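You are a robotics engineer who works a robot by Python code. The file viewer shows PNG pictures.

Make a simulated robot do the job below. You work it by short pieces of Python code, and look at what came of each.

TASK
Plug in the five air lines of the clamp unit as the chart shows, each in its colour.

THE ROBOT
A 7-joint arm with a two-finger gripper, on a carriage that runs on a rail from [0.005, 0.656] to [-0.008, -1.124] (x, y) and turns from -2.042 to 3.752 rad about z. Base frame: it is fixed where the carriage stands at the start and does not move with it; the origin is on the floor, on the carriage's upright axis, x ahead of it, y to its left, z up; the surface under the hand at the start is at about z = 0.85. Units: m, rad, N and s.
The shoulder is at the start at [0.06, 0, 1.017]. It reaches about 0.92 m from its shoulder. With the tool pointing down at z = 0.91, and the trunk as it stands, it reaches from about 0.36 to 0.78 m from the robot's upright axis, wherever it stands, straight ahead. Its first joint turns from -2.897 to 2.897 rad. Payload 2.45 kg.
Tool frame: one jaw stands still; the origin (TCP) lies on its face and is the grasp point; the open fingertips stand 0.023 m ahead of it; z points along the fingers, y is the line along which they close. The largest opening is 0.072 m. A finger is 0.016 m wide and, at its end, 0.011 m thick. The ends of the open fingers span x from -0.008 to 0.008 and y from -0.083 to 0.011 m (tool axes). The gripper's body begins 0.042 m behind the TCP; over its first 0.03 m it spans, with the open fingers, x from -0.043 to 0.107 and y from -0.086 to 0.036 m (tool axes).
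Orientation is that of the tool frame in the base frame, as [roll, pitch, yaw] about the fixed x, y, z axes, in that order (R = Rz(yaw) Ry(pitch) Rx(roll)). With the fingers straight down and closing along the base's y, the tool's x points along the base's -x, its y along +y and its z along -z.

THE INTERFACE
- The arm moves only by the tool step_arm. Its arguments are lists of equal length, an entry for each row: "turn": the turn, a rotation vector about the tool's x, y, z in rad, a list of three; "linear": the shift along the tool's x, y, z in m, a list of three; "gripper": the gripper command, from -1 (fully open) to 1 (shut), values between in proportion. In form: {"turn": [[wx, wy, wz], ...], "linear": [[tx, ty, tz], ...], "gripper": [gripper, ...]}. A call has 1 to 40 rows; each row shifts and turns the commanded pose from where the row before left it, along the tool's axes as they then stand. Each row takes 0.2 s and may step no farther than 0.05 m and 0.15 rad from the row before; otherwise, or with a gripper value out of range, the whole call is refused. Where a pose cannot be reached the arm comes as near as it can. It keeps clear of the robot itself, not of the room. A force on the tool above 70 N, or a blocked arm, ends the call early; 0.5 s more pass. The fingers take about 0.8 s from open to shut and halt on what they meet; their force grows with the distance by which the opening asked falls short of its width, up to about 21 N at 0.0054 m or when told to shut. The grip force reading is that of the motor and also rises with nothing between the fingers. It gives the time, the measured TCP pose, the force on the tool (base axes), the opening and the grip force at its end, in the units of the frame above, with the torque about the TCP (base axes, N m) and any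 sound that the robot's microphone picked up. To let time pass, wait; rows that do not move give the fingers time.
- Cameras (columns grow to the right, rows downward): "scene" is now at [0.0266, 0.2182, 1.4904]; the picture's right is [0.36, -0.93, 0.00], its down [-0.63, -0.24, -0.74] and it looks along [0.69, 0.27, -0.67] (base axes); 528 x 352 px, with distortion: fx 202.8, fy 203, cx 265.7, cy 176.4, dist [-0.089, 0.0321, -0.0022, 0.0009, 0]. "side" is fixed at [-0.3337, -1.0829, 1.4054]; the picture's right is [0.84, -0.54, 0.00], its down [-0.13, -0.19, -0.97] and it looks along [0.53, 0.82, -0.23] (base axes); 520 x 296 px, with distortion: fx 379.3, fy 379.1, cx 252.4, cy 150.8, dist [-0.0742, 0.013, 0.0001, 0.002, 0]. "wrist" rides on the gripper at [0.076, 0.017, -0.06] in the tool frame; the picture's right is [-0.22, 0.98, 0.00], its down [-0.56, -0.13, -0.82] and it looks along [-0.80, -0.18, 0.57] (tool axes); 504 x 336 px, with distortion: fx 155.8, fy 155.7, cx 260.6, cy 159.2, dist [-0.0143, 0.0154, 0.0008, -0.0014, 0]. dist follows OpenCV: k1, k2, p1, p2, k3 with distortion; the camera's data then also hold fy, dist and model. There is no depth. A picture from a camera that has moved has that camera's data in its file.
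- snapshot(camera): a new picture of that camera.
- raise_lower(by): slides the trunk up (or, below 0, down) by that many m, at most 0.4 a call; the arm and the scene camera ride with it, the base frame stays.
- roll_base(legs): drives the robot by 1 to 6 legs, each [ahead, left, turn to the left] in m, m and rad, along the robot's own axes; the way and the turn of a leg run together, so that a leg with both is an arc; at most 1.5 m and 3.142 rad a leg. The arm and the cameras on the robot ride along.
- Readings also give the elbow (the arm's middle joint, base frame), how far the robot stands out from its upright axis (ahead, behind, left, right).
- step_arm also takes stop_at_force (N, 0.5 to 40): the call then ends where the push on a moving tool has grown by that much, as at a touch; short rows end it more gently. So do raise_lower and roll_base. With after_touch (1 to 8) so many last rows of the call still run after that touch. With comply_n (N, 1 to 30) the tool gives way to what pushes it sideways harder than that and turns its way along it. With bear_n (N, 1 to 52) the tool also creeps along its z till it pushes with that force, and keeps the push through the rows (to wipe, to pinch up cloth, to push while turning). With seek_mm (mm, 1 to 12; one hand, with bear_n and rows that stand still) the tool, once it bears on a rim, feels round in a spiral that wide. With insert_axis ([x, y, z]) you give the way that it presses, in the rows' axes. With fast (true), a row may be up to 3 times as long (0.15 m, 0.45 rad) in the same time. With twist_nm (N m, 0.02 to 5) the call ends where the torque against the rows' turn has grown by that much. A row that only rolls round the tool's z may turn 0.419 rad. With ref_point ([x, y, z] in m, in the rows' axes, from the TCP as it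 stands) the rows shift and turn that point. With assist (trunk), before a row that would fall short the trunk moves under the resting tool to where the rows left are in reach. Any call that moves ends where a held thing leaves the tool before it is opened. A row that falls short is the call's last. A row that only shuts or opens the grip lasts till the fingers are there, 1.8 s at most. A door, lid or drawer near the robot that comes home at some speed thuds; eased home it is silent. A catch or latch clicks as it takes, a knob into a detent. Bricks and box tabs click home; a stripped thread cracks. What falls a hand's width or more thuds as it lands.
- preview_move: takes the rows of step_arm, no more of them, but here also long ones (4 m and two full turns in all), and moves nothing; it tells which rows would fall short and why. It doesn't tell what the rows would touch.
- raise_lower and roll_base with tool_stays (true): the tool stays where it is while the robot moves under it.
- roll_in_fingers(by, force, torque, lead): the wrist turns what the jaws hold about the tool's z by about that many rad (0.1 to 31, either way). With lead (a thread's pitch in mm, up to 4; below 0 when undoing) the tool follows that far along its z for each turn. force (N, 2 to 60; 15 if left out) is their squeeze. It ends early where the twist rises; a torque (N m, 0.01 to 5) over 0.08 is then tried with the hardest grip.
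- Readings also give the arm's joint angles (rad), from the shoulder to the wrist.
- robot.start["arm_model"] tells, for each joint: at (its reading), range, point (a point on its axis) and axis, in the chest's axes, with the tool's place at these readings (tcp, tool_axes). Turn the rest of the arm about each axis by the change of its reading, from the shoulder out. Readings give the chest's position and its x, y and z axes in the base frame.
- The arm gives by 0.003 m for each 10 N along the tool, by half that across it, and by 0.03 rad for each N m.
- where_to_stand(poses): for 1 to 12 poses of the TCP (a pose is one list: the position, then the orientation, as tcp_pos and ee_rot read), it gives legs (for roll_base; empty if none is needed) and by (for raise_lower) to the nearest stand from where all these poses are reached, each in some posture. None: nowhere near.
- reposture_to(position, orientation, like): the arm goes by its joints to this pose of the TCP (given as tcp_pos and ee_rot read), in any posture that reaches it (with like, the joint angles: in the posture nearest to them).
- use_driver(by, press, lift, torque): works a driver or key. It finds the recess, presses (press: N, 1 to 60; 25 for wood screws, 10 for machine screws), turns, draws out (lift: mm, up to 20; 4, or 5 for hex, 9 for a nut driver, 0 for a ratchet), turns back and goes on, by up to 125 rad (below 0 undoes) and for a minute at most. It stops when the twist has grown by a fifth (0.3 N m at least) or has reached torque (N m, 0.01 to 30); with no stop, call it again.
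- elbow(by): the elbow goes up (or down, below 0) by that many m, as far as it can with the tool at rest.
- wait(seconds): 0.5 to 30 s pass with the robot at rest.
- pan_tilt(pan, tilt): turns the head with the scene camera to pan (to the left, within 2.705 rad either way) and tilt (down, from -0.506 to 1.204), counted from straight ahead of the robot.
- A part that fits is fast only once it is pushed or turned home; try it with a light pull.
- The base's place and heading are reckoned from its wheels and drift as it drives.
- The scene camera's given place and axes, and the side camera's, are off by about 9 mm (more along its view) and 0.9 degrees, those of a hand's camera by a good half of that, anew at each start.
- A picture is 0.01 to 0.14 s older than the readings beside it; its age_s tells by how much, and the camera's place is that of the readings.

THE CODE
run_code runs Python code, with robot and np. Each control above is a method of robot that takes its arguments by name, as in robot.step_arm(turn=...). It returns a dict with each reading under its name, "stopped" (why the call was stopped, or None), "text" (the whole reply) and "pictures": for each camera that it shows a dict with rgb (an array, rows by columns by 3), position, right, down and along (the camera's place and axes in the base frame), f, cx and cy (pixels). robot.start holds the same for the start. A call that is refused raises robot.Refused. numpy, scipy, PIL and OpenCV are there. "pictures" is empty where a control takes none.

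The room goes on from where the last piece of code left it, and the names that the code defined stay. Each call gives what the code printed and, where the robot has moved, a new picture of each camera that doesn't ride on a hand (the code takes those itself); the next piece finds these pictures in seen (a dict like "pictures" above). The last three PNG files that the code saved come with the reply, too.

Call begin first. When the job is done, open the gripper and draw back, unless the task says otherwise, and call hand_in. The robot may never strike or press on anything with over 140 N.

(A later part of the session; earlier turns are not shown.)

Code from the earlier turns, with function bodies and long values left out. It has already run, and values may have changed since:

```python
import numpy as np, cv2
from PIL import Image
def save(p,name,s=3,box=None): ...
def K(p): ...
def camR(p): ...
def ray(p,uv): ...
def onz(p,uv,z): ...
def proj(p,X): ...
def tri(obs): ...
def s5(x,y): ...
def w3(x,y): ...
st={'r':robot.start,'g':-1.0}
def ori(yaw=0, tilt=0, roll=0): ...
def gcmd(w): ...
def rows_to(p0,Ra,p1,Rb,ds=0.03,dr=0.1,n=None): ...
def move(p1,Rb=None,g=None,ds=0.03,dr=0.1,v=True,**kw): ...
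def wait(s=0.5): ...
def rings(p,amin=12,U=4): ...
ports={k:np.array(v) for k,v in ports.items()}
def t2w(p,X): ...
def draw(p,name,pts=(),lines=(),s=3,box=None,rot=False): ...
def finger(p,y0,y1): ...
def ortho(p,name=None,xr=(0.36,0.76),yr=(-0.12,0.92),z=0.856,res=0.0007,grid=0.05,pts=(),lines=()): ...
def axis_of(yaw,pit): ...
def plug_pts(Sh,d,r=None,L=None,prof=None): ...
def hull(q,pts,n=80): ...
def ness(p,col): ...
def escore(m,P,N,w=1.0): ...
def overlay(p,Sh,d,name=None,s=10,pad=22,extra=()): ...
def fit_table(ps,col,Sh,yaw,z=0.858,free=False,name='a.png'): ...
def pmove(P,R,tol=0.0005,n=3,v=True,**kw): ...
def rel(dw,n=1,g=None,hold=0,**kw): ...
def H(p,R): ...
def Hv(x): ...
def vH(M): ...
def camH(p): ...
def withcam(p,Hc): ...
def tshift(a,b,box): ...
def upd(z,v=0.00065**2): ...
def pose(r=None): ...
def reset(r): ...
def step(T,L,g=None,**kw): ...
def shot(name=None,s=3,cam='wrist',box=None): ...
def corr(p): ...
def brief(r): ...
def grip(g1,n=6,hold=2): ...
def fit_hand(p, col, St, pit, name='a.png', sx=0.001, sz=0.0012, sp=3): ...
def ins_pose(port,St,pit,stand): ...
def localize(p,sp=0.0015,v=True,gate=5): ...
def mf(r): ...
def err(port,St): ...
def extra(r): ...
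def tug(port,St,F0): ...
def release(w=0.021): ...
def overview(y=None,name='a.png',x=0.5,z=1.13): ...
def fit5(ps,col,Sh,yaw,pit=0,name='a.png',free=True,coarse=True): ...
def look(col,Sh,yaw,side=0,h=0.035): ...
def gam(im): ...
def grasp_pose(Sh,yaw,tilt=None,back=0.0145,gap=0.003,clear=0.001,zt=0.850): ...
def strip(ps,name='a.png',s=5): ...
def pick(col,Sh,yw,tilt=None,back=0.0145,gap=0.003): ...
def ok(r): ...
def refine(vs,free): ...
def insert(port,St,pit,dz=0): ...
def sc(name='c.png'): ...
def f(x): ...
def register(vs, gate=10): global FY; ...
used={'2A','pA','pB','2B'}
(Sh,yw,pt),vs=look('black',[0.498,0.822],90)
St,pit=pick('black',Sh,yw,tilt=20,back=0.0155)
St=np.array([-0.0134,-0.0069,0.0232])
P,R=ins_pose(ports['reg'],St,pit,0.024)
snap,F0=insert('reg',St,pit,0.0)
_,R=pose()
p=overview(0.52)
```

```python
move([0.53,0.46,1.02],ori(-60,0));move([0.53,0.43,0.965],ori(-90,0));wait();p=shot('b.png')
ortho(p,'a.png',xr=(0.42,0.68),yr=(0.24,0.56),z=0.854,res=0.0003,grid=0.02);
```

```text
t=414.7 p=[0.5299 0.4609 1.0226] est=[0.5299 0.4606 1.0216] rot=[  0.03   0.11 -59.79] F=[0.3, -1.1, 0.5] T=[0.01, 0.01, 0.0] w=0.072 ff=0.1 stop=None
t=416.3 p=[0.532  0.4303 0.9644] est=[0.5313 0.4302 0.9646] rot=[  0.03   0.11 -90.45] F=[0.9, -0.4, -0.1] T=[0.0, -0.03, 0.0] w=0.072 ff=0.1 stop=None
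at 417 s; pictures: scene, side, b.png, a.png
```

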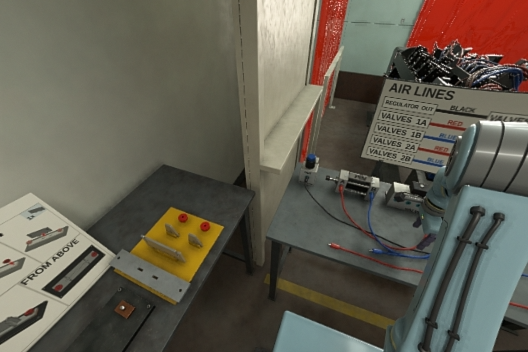

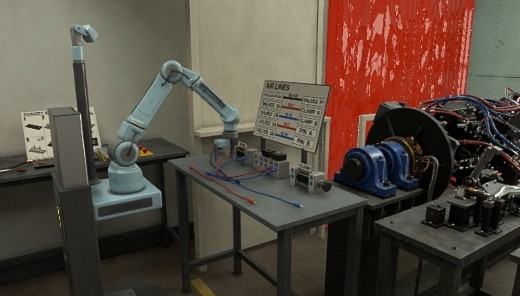

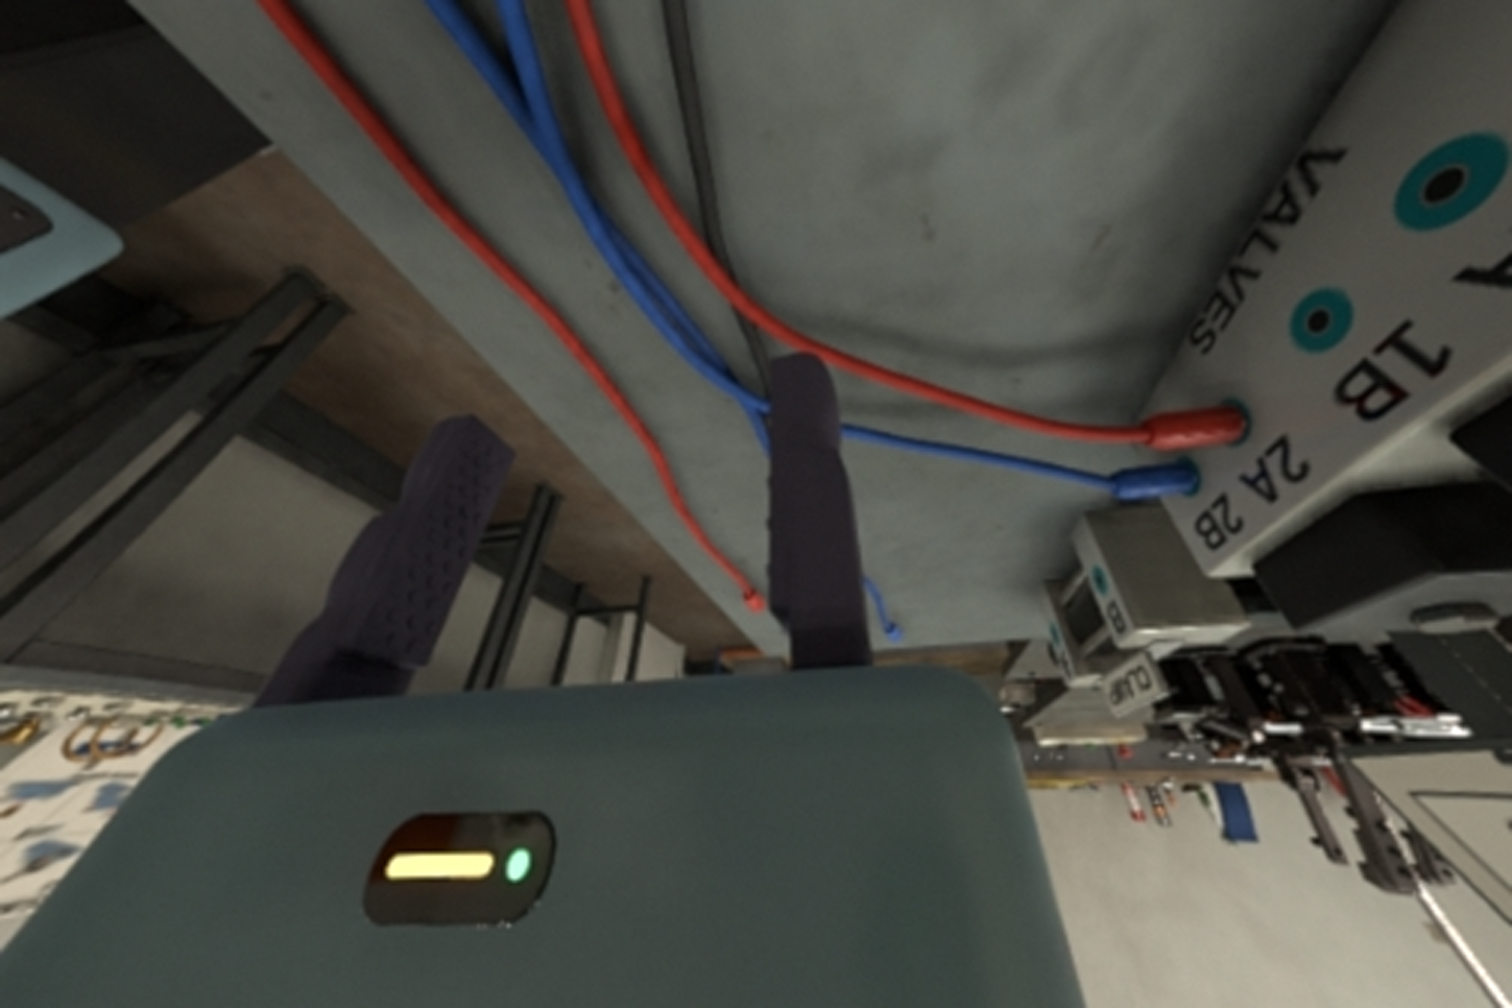

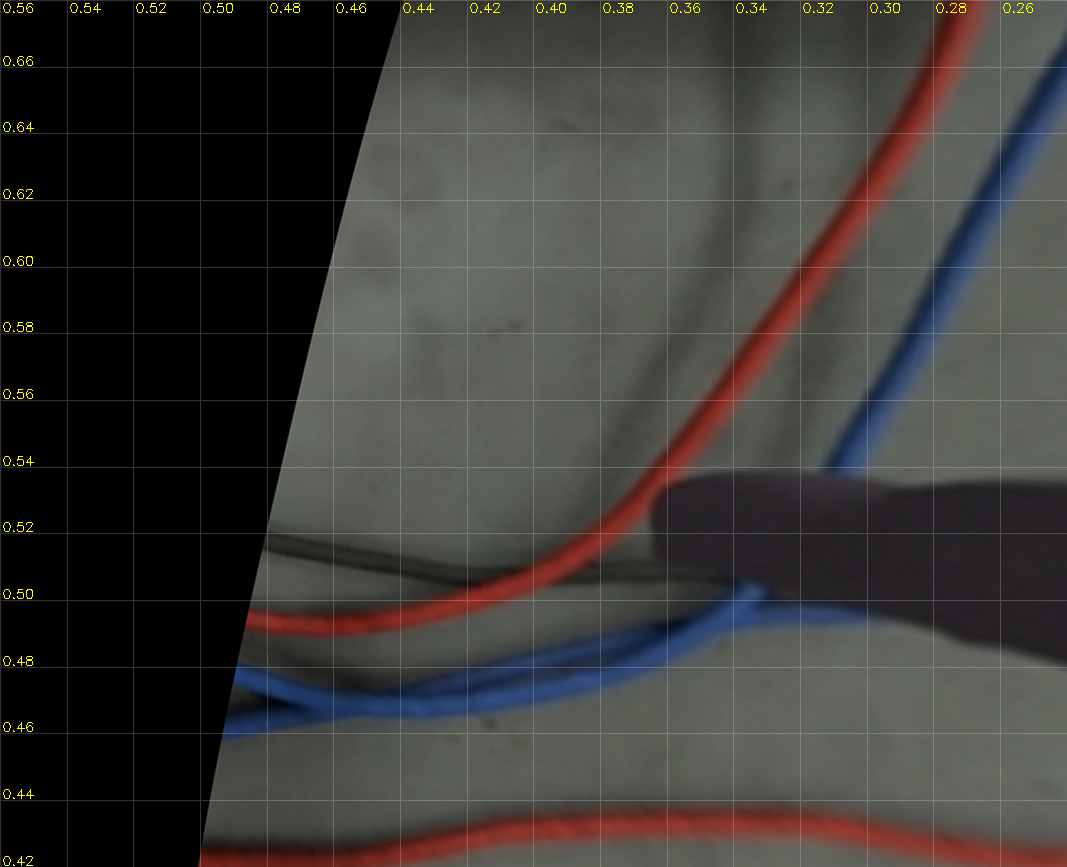

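```python
def hose_grab(G,yaw,w=0.013,gap=0.003,sq=0.002):
    R=ori(yaw,0);P=np.array([G[0],G[1],0.873])+R@[0,0.003+gap,0]
    r=move(P+[0,0,0.04],R,g=gcmd(w),v=False);wait(0.5)
    r=move(P+[0,0,0.012],R,ds=0.008,stop_at_force=3,v=False);assert not r['stopped'],r['text']
    ps=[shot()]
    r=rel([0,0,-0.018],n=18,stop_at_force=2.5);print('touch',r['tcp_pos'],bool(r['stopped']))
    assert abs(r['tcp_pos'][2]-0.873)<0.0025
    rel(R@[0,-(gap-0.0005),0]);ps.append(shot());r=grip(gcmd(sq),3,3);print(r['width'],r['finger_force']);ps.append(shot())
    r=rel([0,0,0.002],hold=2);print(r['width']);ps.append(shot());strip(ps)
    assert 0.003<r['width']<0.008
hose_grab([0.5162,0.472],-100)
r=move([0.595,0.485,0.876],ori(-85,0),ds=0.006,dr=0.03,stop_at_force=3);wait();p=shot('b.png')
```

```text
touch [0.5237, 0.4712, 0.8715] True
0.0076 0.0
0.0058
t=426.9 p=[0.5265 0.4743 0.8752] est=[0.5265 0.4743 0.8752] rot=[ -0.03   0.11 -98.47] F=[-0.6, 0.1, 3.6] T=[0.02, 0.06, 0.0] w=0.0058 ff=8.3 stop=stopped in row 3: the force on the tool changed by as much as was asked; the commanded pose now lies on the row's line, as far along as the tool got {'stopped in row 3': "the force on the tool changed by as much as was asked; the commanded pose now lies on the row's line, as far along as the tool got"}
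at 427 s; pictures: scene, side, a.png, b.png
```

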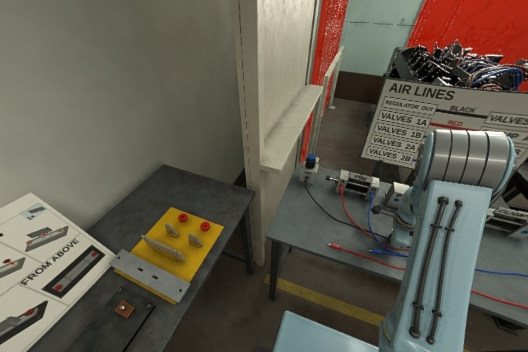

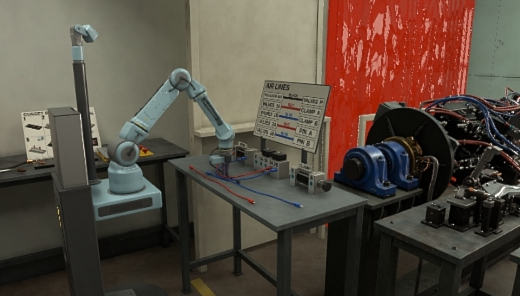

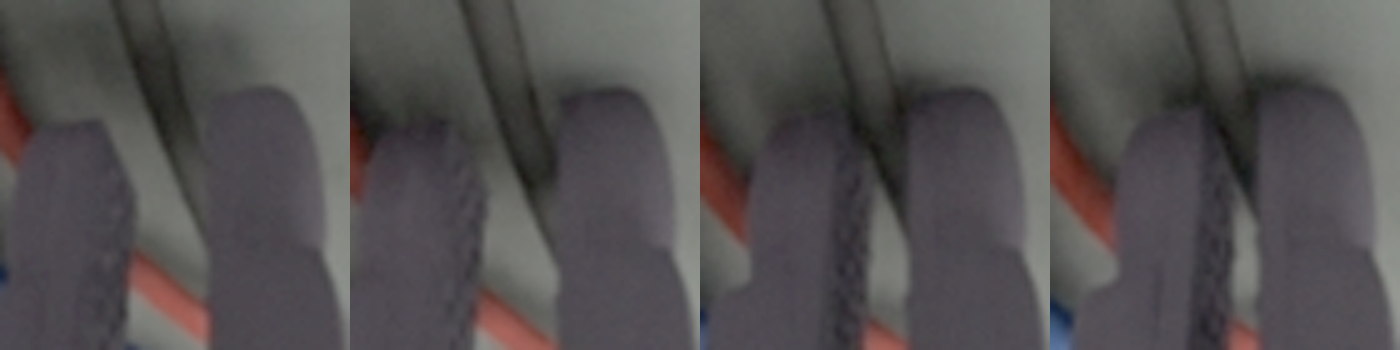

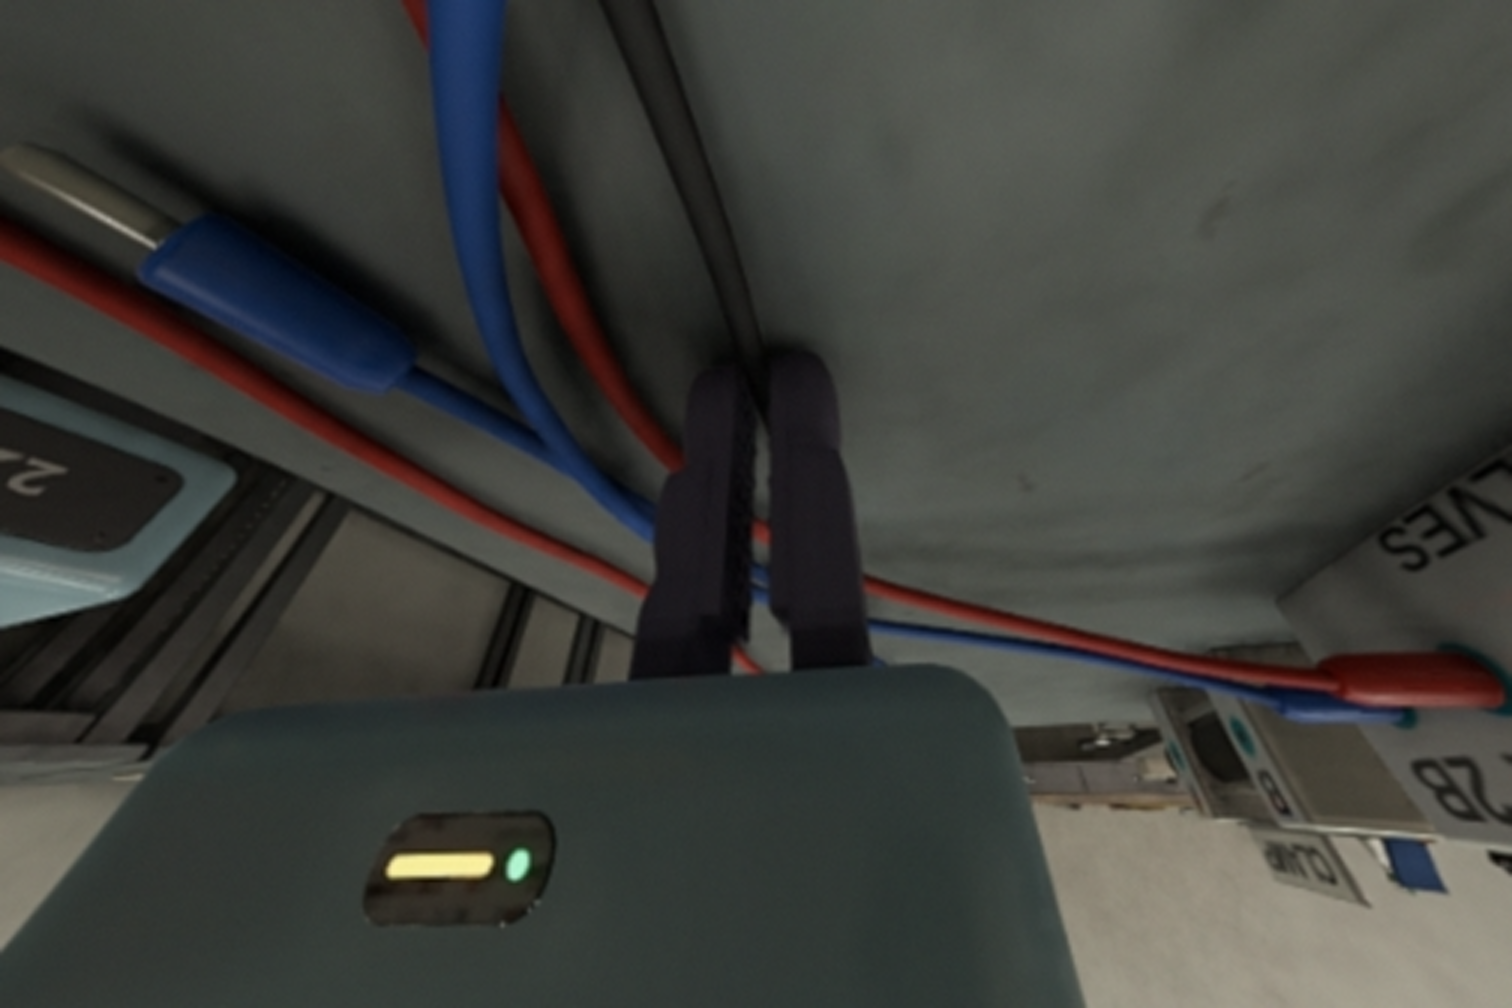

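```python
grip(gcmd(0.012),2,4);rel([0,0,0.002])
r=rel([0,0,-0.009],n=12,stop_at_force=2.5);print('touch',r['tcp_pos'],bool(r['stopped']));ps=[shot()]
r=grip(gcmd(0.003),3,8);print(r['width'],r['finger_force'],mf(r));ps.append(shot())
r=rel([0,0,0.003],hold=3);print(r['width'],r['finger_force'],mf(r));ps.append(shot())
r=wait(1);print(r['width'],r['finger_force'],mf(r));ps.append(shot());strip(ps)
```

```text
touch [0.5258, 0.4734, 0.8743] True
0.0055 3.7 [-0.07  0.07 -0.01]
0.0055 3.9 [-0.15  0.02 -0.26]
0.0055 3.6 [-0.09  0.1  -0.11]
at 436 s; pictures: scene, side, a.png
```

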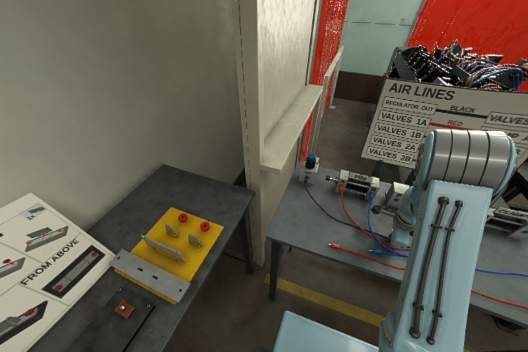

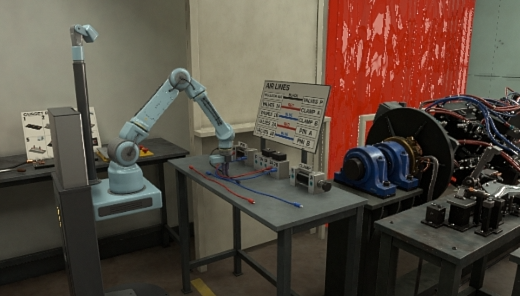

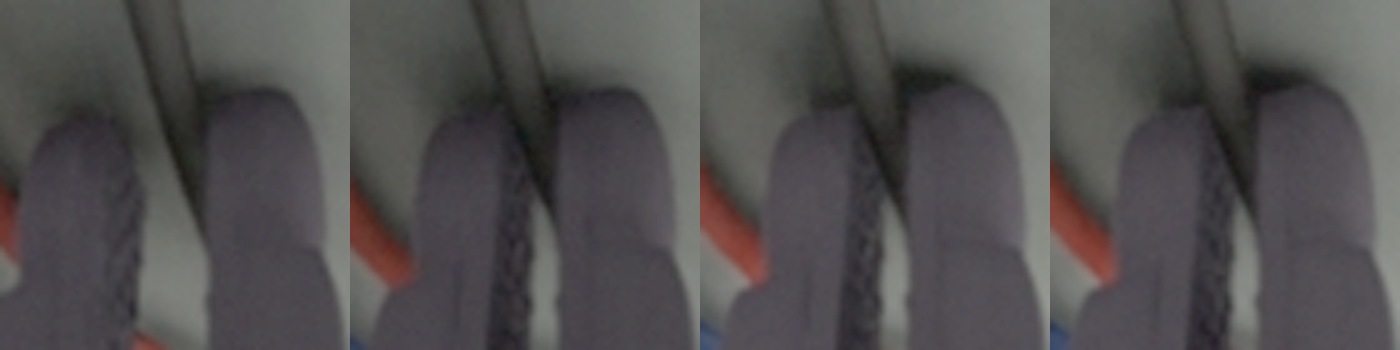

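```python
r=move([0.595,0.485,0.877],ori(-85,0),ds=0.006,dr=0.03,stop_at_force=3);wait();p=shot('b.png')
save(shot(cam='scene'),'c.png',6,(300,170,500,300))
```

```text
t=439.1 p=[0.5945 0.4851 0.8764] est=[0.5947 0.4851 0.8767] rot=[  0.09   0.   -85.35] F=[0.3, 0.8, 0.5] T=[-0.02, 0.0, -0.03] w=0.0055 ff=4.1 stop=None
at 440 s; pictures: scene, side, b.png, c.png
```

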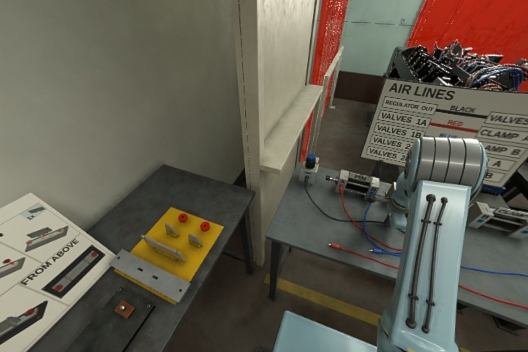

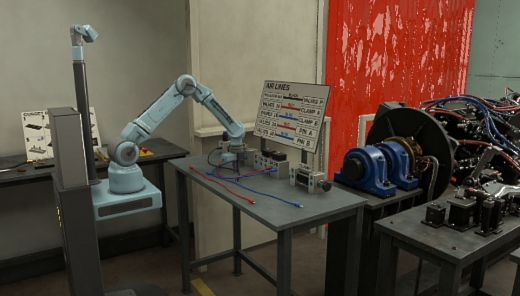

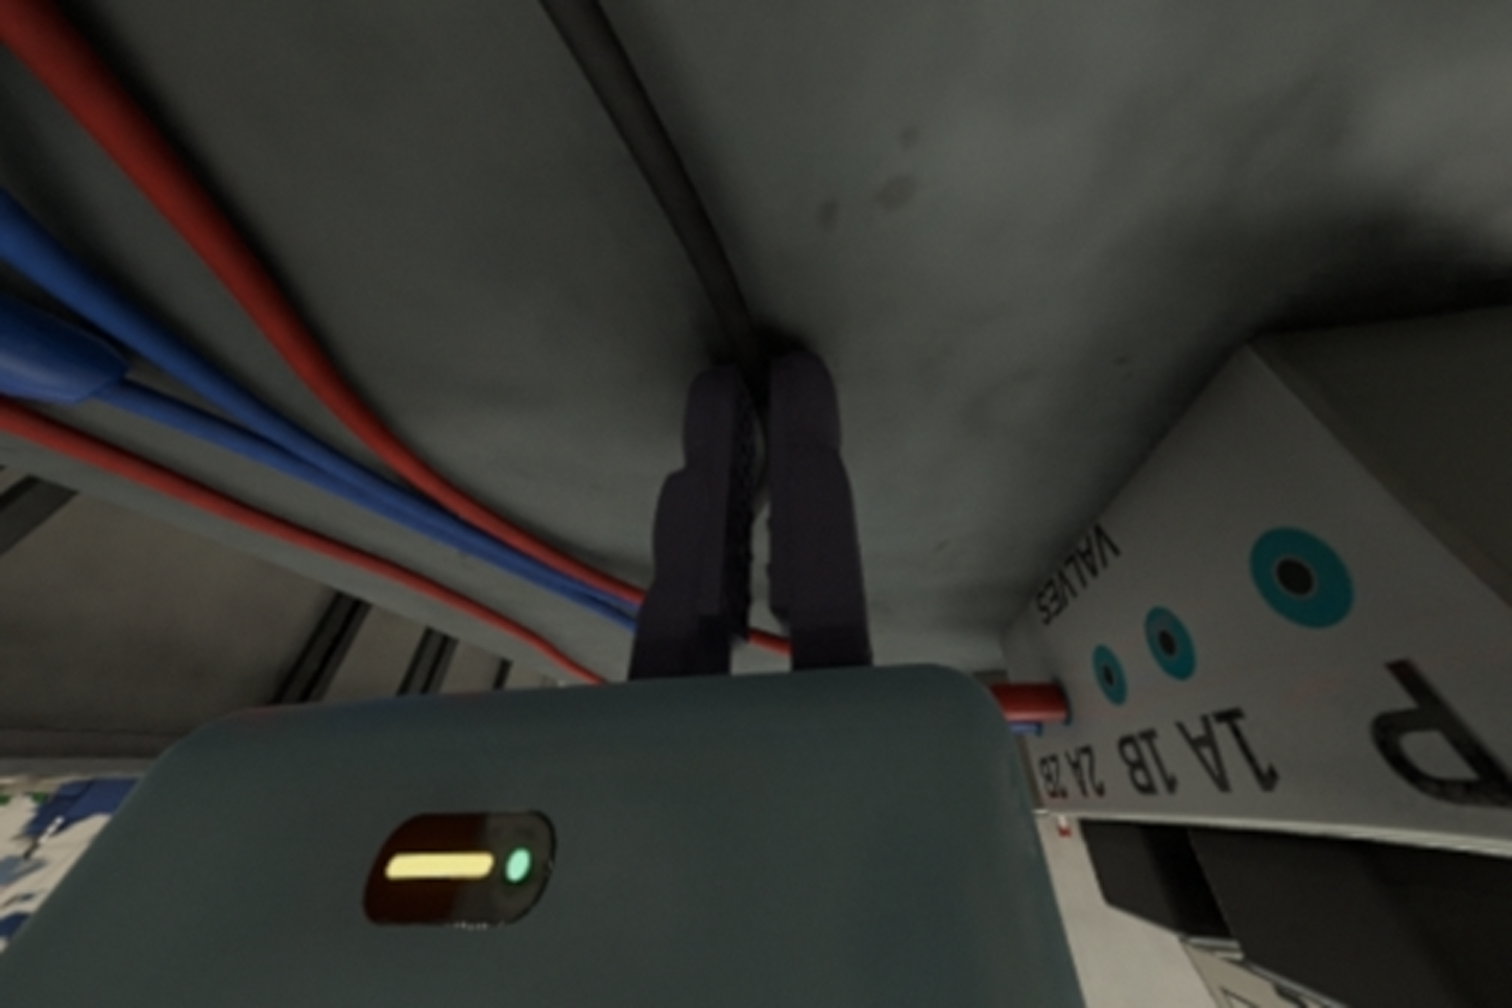

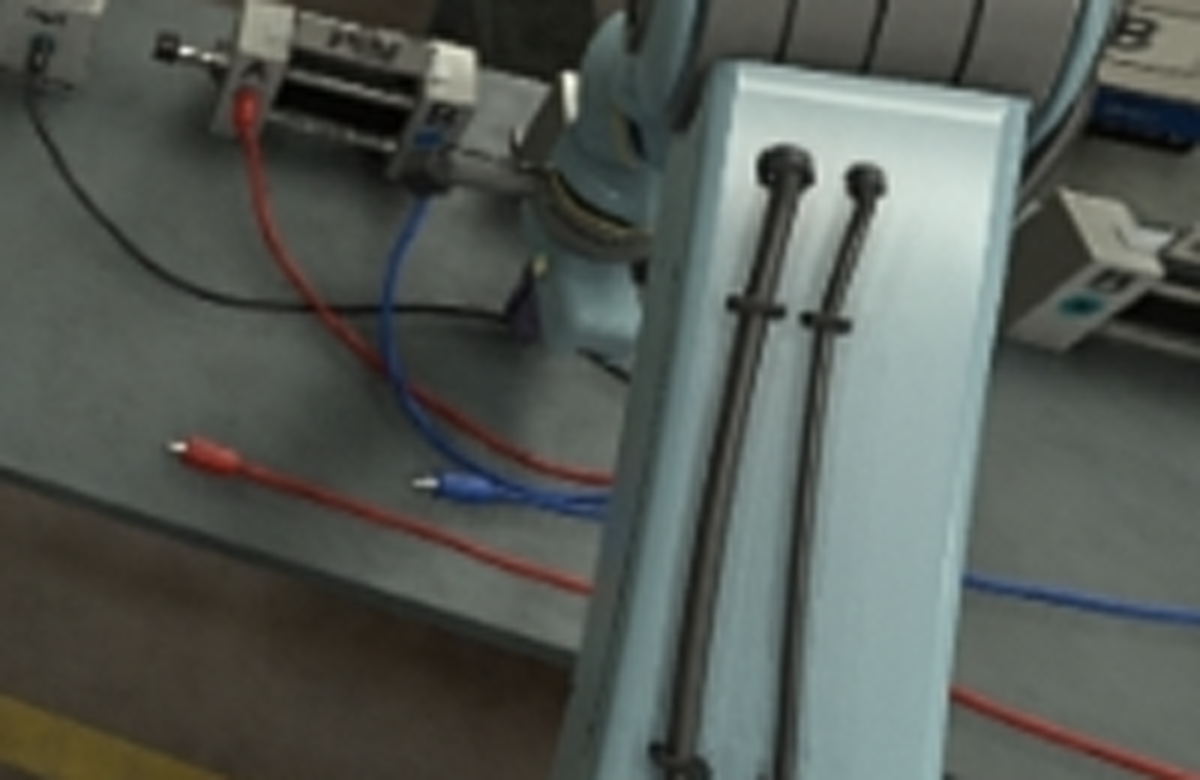

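```python
r=move([0.595,0.535,0.877],ori(-65,0),ds=0.006,dr=0.03,stop_at_force=3)
if not r['stopped']:
    r=move([0.575,0.545,0.876],ori(-58,0),ds=0.006,dr=0.03,stop_at_force=3)
wait(1);shot('c.png');grip(gcmd(0.013),3,6);_,R=pose();rel(R@[0,0.002,0]);rel([0,0,0.05],n=5)
move([0.55,0.47,1.0],ori(-45,0),g=-1);wait();p=shot('b.png')
ortho(p,'a.png',xr=(0.42,0.72),yr=(0.24,0.60),z=0.857,res=0.0003,grid=0.02);
```

```text
t=442.4 p=[0.5946 0.5359 0.8774] est=[0.5948 0.5355 0.8772] rot=[  0.03  -0.06 -64.95] F=[0.3, 0.1, 0.6] T=[-0.02, 0.03, -0.02] w=0.0055 ff=4.1 stop=None
t=443.8 p=[0.5735 0.5433 0.8767] est=[0.5743 0.5442 0.8763] rot=[  0.09  -0.17 -57.96] F=[-0.6, 0.2, 0.5] T=[-0.02, -0.01, 0.03] w=0.0055 ff=4.5 stop=None
t=450.2 p=[0.5516 0.4716 1.0012] est=[0.551  0.471  1.0007] rot=[ -0.09  -0.11 -44.95] F=[0.1, 0.5, 0.6] T=[0.0, 0.0, 0.02] w=0.0717 ff=0.1 stop=None
at 451 s; pictures: scene, side, c.png, b.png, a.png
```

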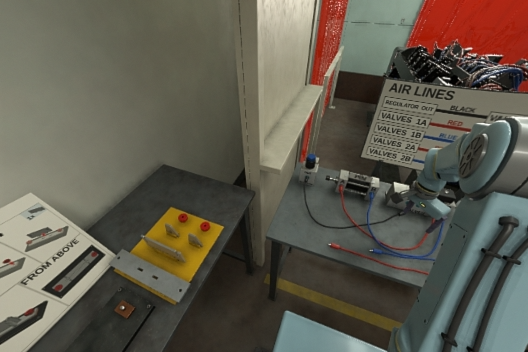

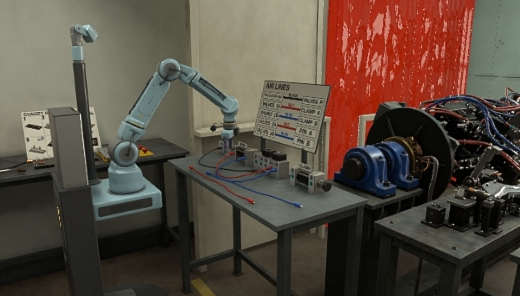

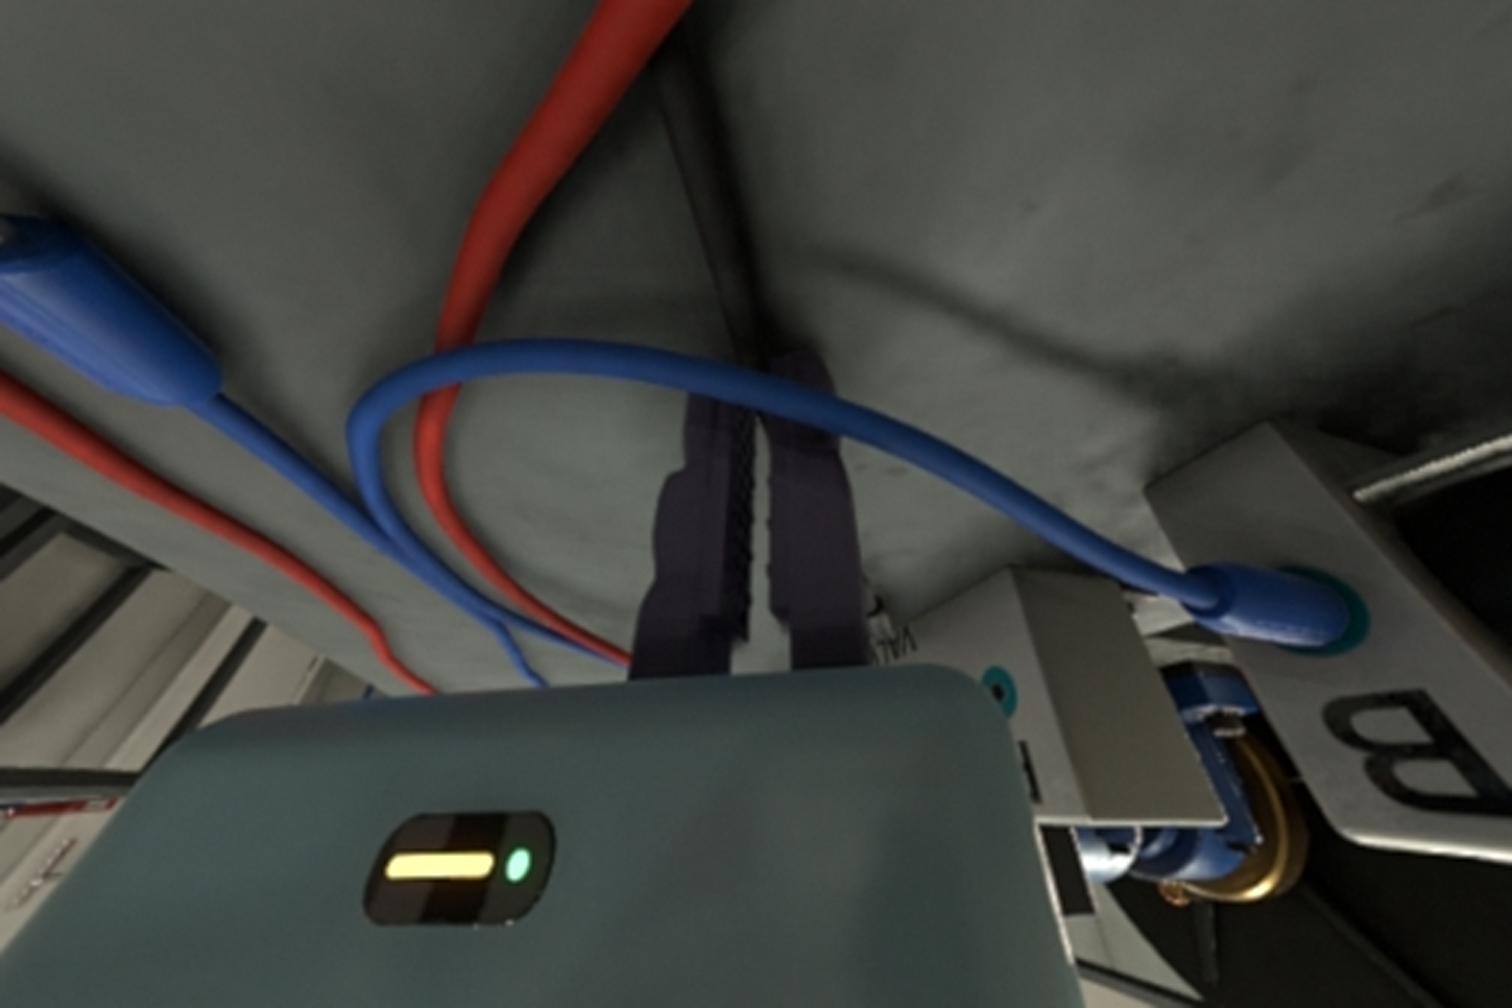

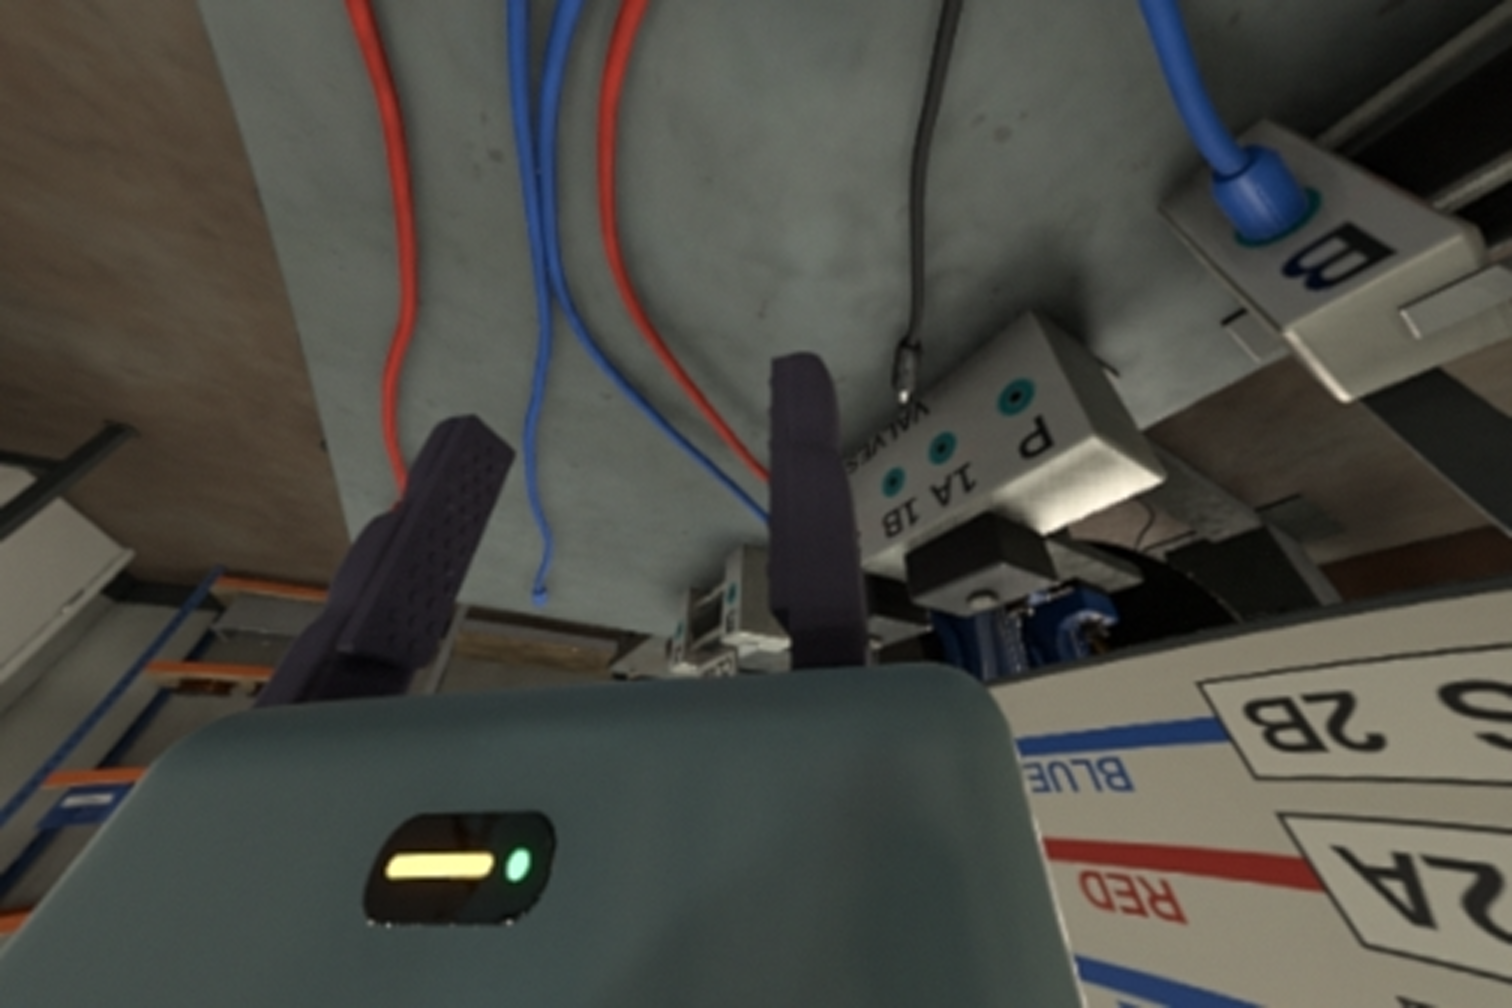

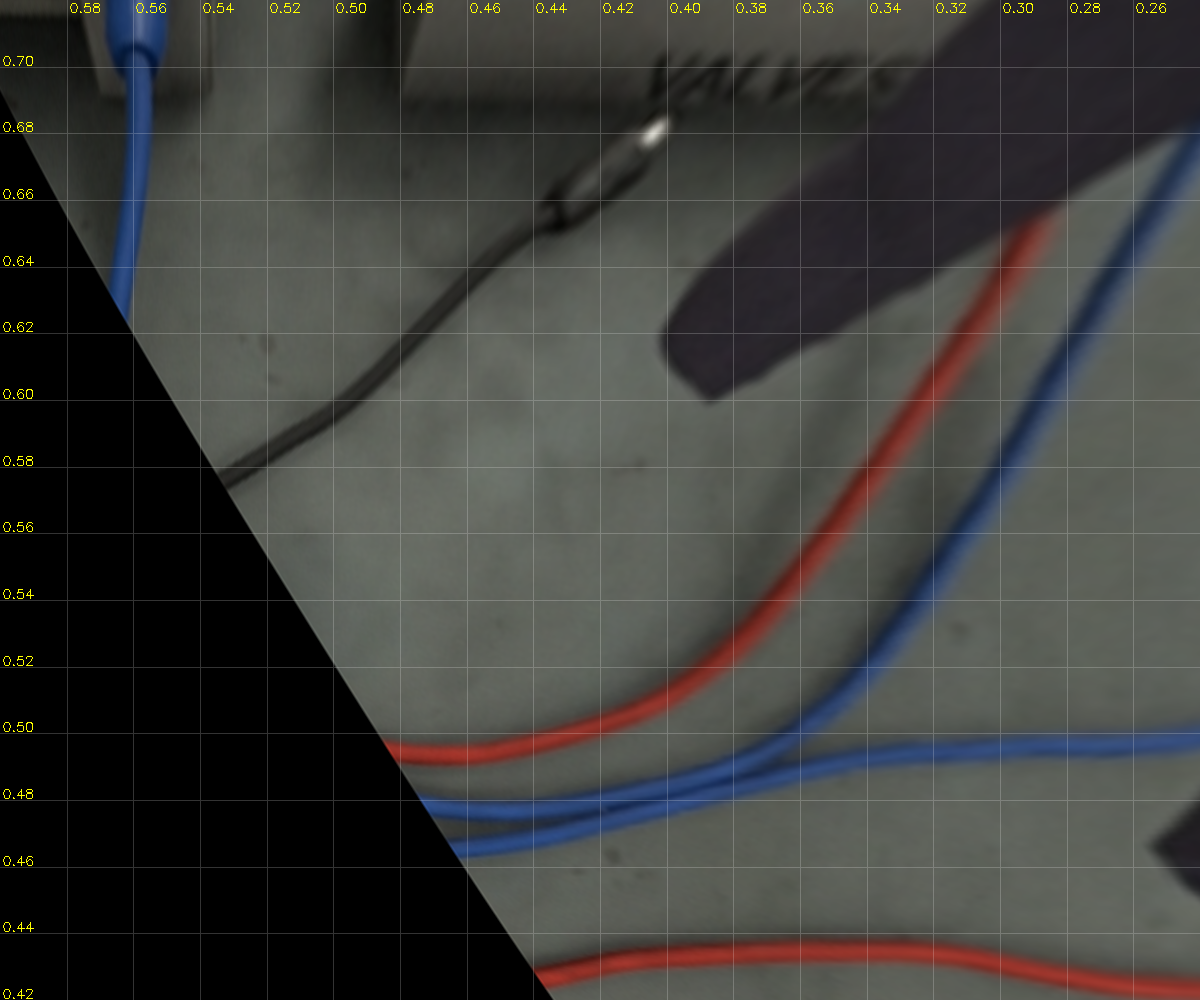

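```python
def hose_grab(G,yaw,w=0.016,gap=0.004,sq=0.003):
    R=ori(yaw,0);P=np.array([G[0],G[1],0.873])+R@[0,0.003+gap,0]
    r=move(P+[0,0,0.06],R,g=gcmd(w),v=False);wait(0.5)
    r=move(P+[0,0,0.012],R,ds=0.008,stop_at_force=3,v=False);assert not r['stopped'],r['text']
    ps=[shot()]
    r=rel([0,0,-0.018],n=18,stop_at_force=2.5);print('touch',r['tcp_pos'],bool(r['stopped']))
    assert abs(r['tcp_pos'][2]-0.873)<0.0025
    rel(R@[0,-(gap-0.001),0]);ps.append(shot());r=grip(gcmd(sq),3,9);print(r['width'],r['finger_force']);ps.append(shot())
    r=rel([0,0,0.003],hold=2);print(r['width']);ps.append(shot());strip(ps)
    assert 0.004<r['width']<0.007
hose_grab([0.611,0.4855],-44)
r=move([0.565,0.50,0.877],ori(-44,0),ds=0.006,dr=0.03,stop_at_force=3);wait(1)
grip(gcmd(0.014),3,6);_,R=pose();rel(R@[0,0.002,0]);rel([0,0,0.05],n=5)
move([0.57,0.45,0.99],ori(-30,0),g=-1);wait();p=shot('b.png')
ortho(p,'c.png',xr=(0.42,0.72),yr=(0.24,0.60),z=0.857,res=0.0003,grid=0.02);
```

```text
touch [0.6142, 0.4914, 0.8727] True
0.0056 6.2
0.0056
t=465.6 p=[0.5642 0.5004 0.8777] est=[0.5647 0.5001 0.8772] rot=[  0.26   0.34 -44.04] F=[0.4, -0.6, -0.8] T=[-0.02, -0.01, -0.03] w=0.0056 ff=6.4 stop=None
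t=471.6 p=[0.5691 0.4529 0.9911] est=[0.5694 0.4518 0.9907] rot=[ -0.32   0.11 -30.23] F=[0.9, 0.6, -0.6] T=[-0.03, 0.0, 0.01] w=0.072 ff=0.0 stop=None
at 472 s; pictures: scene, side, a.png, b.png, c.png
```

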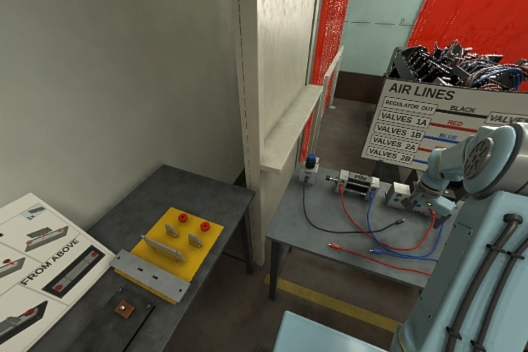

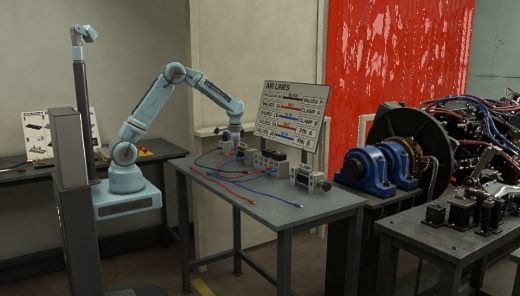

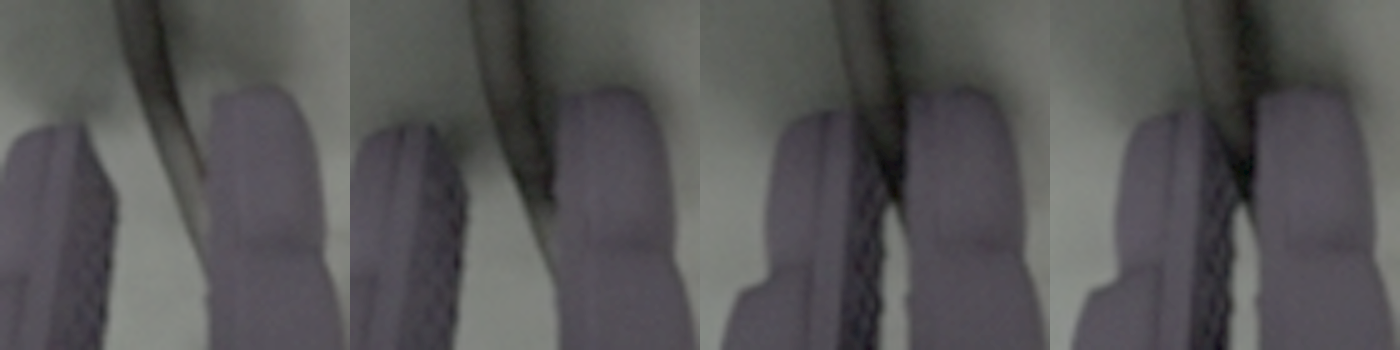

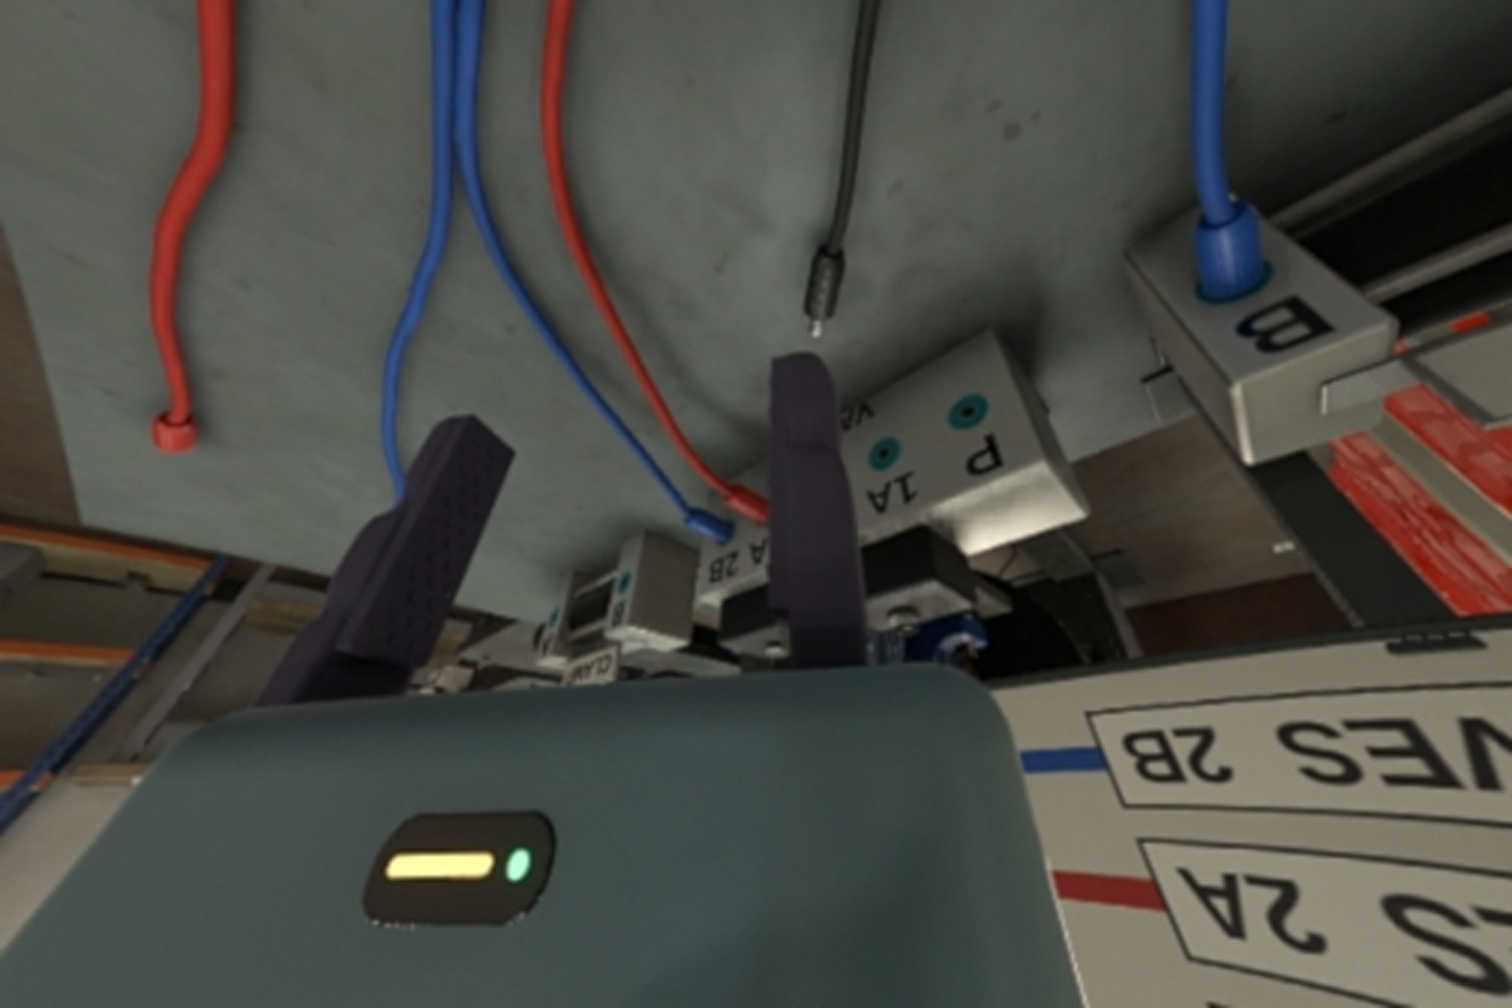

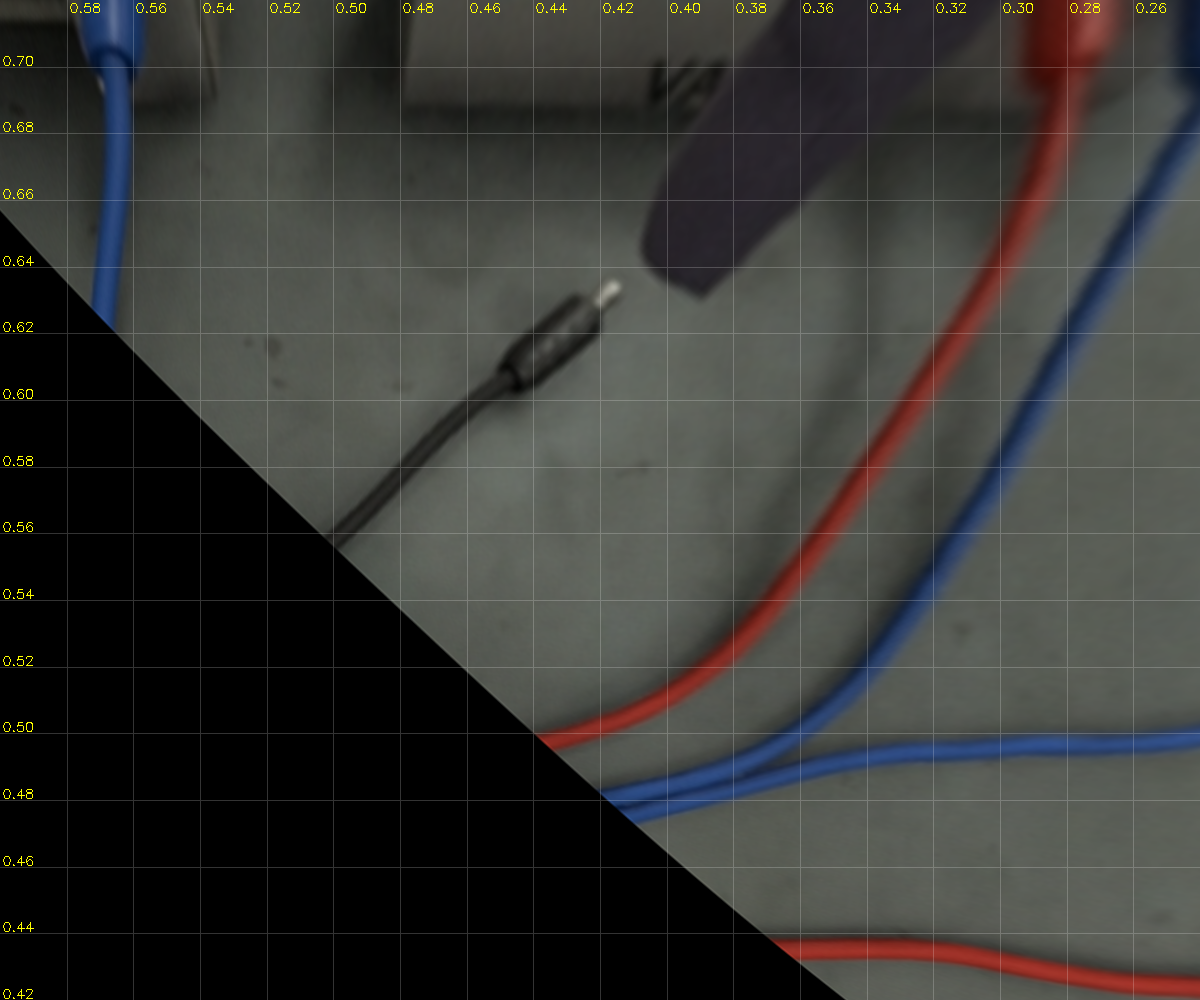

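```python
(Sh,yw,pt),vs=look('black',[0.626,0.425],-50)
Image.open('a.png').save('c.png')
assert np.linalg.norm(Sh[:2]-[0.626,0.425])<0.004 and abs(yw+50)<6
St,pit=pick('black',Sh,yw,tilt=18,back=0.0155)
ok(rel([0,0,0.035],n=7))
P,R=ins_pose(ports['P'],St,pit,0.05)
ok(move(P,R,ds=0.008,dr=0.05,stop_at_force=4));wait();p=shot('b.png')
localize(p);print(err('P',St));overlay(p,t2w(p,St)[0],p['R']@[-np.cos(np.radians(pit)),0,np.sin(np.radians(pit))],'d.png',s=8);
```

```text
fit [0.6255 0.4257 0.858 ] yaw -49.9 pitch 0.0 score 0.53
t=475.6 p=[0.6214 0.4464 0.911 ] est=[0.6209 0.447  0.9106] rot=[  0.15 -17.42 -49.77] F=[0.2, 0.4, -0.5] T=[-0.01, -0.03, 0.01] w=0.0281 ff=0.1 stop=None
fit [0.6257 0.4259 0.8584] yaw -49.5 pitch 1.7 score 0.501
touch [0.6182, 0.4481, 0.8751] [0.1, -0.7, 1.2] [0.01, -0.02, 0.02] True
width 0.0141 7.5 [-0.09 -0.27  2.46]
width 0.0137 20.5 [0.32 0.02 2.78]
St [-0.0144 -0.0069  0.0229] 17.946103441116154
lift 0.0137 None
wait 0.0137 None
t=491.5 p=[0.6229 0.4654 0.9125] est=[0.6231 0.4648 0.9122] rot=[  0.32 -17.88  -0.03] F=[-0.5, 0.3, 0.0] T=[-0.01, 0.0, 0.01] w=0.0137 ff=21.0 stop=None
loc ['cB', '1B'] dx mm [-0.1  -0.14 -0.52] rot [-0.  0.  0.] res [ 0.1  0.2 -0.1 -0.2]
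[-50.1972   1.3187  -0.4049]
at 492 s; pictures: scene, side, a.png, b.png, d.png
```

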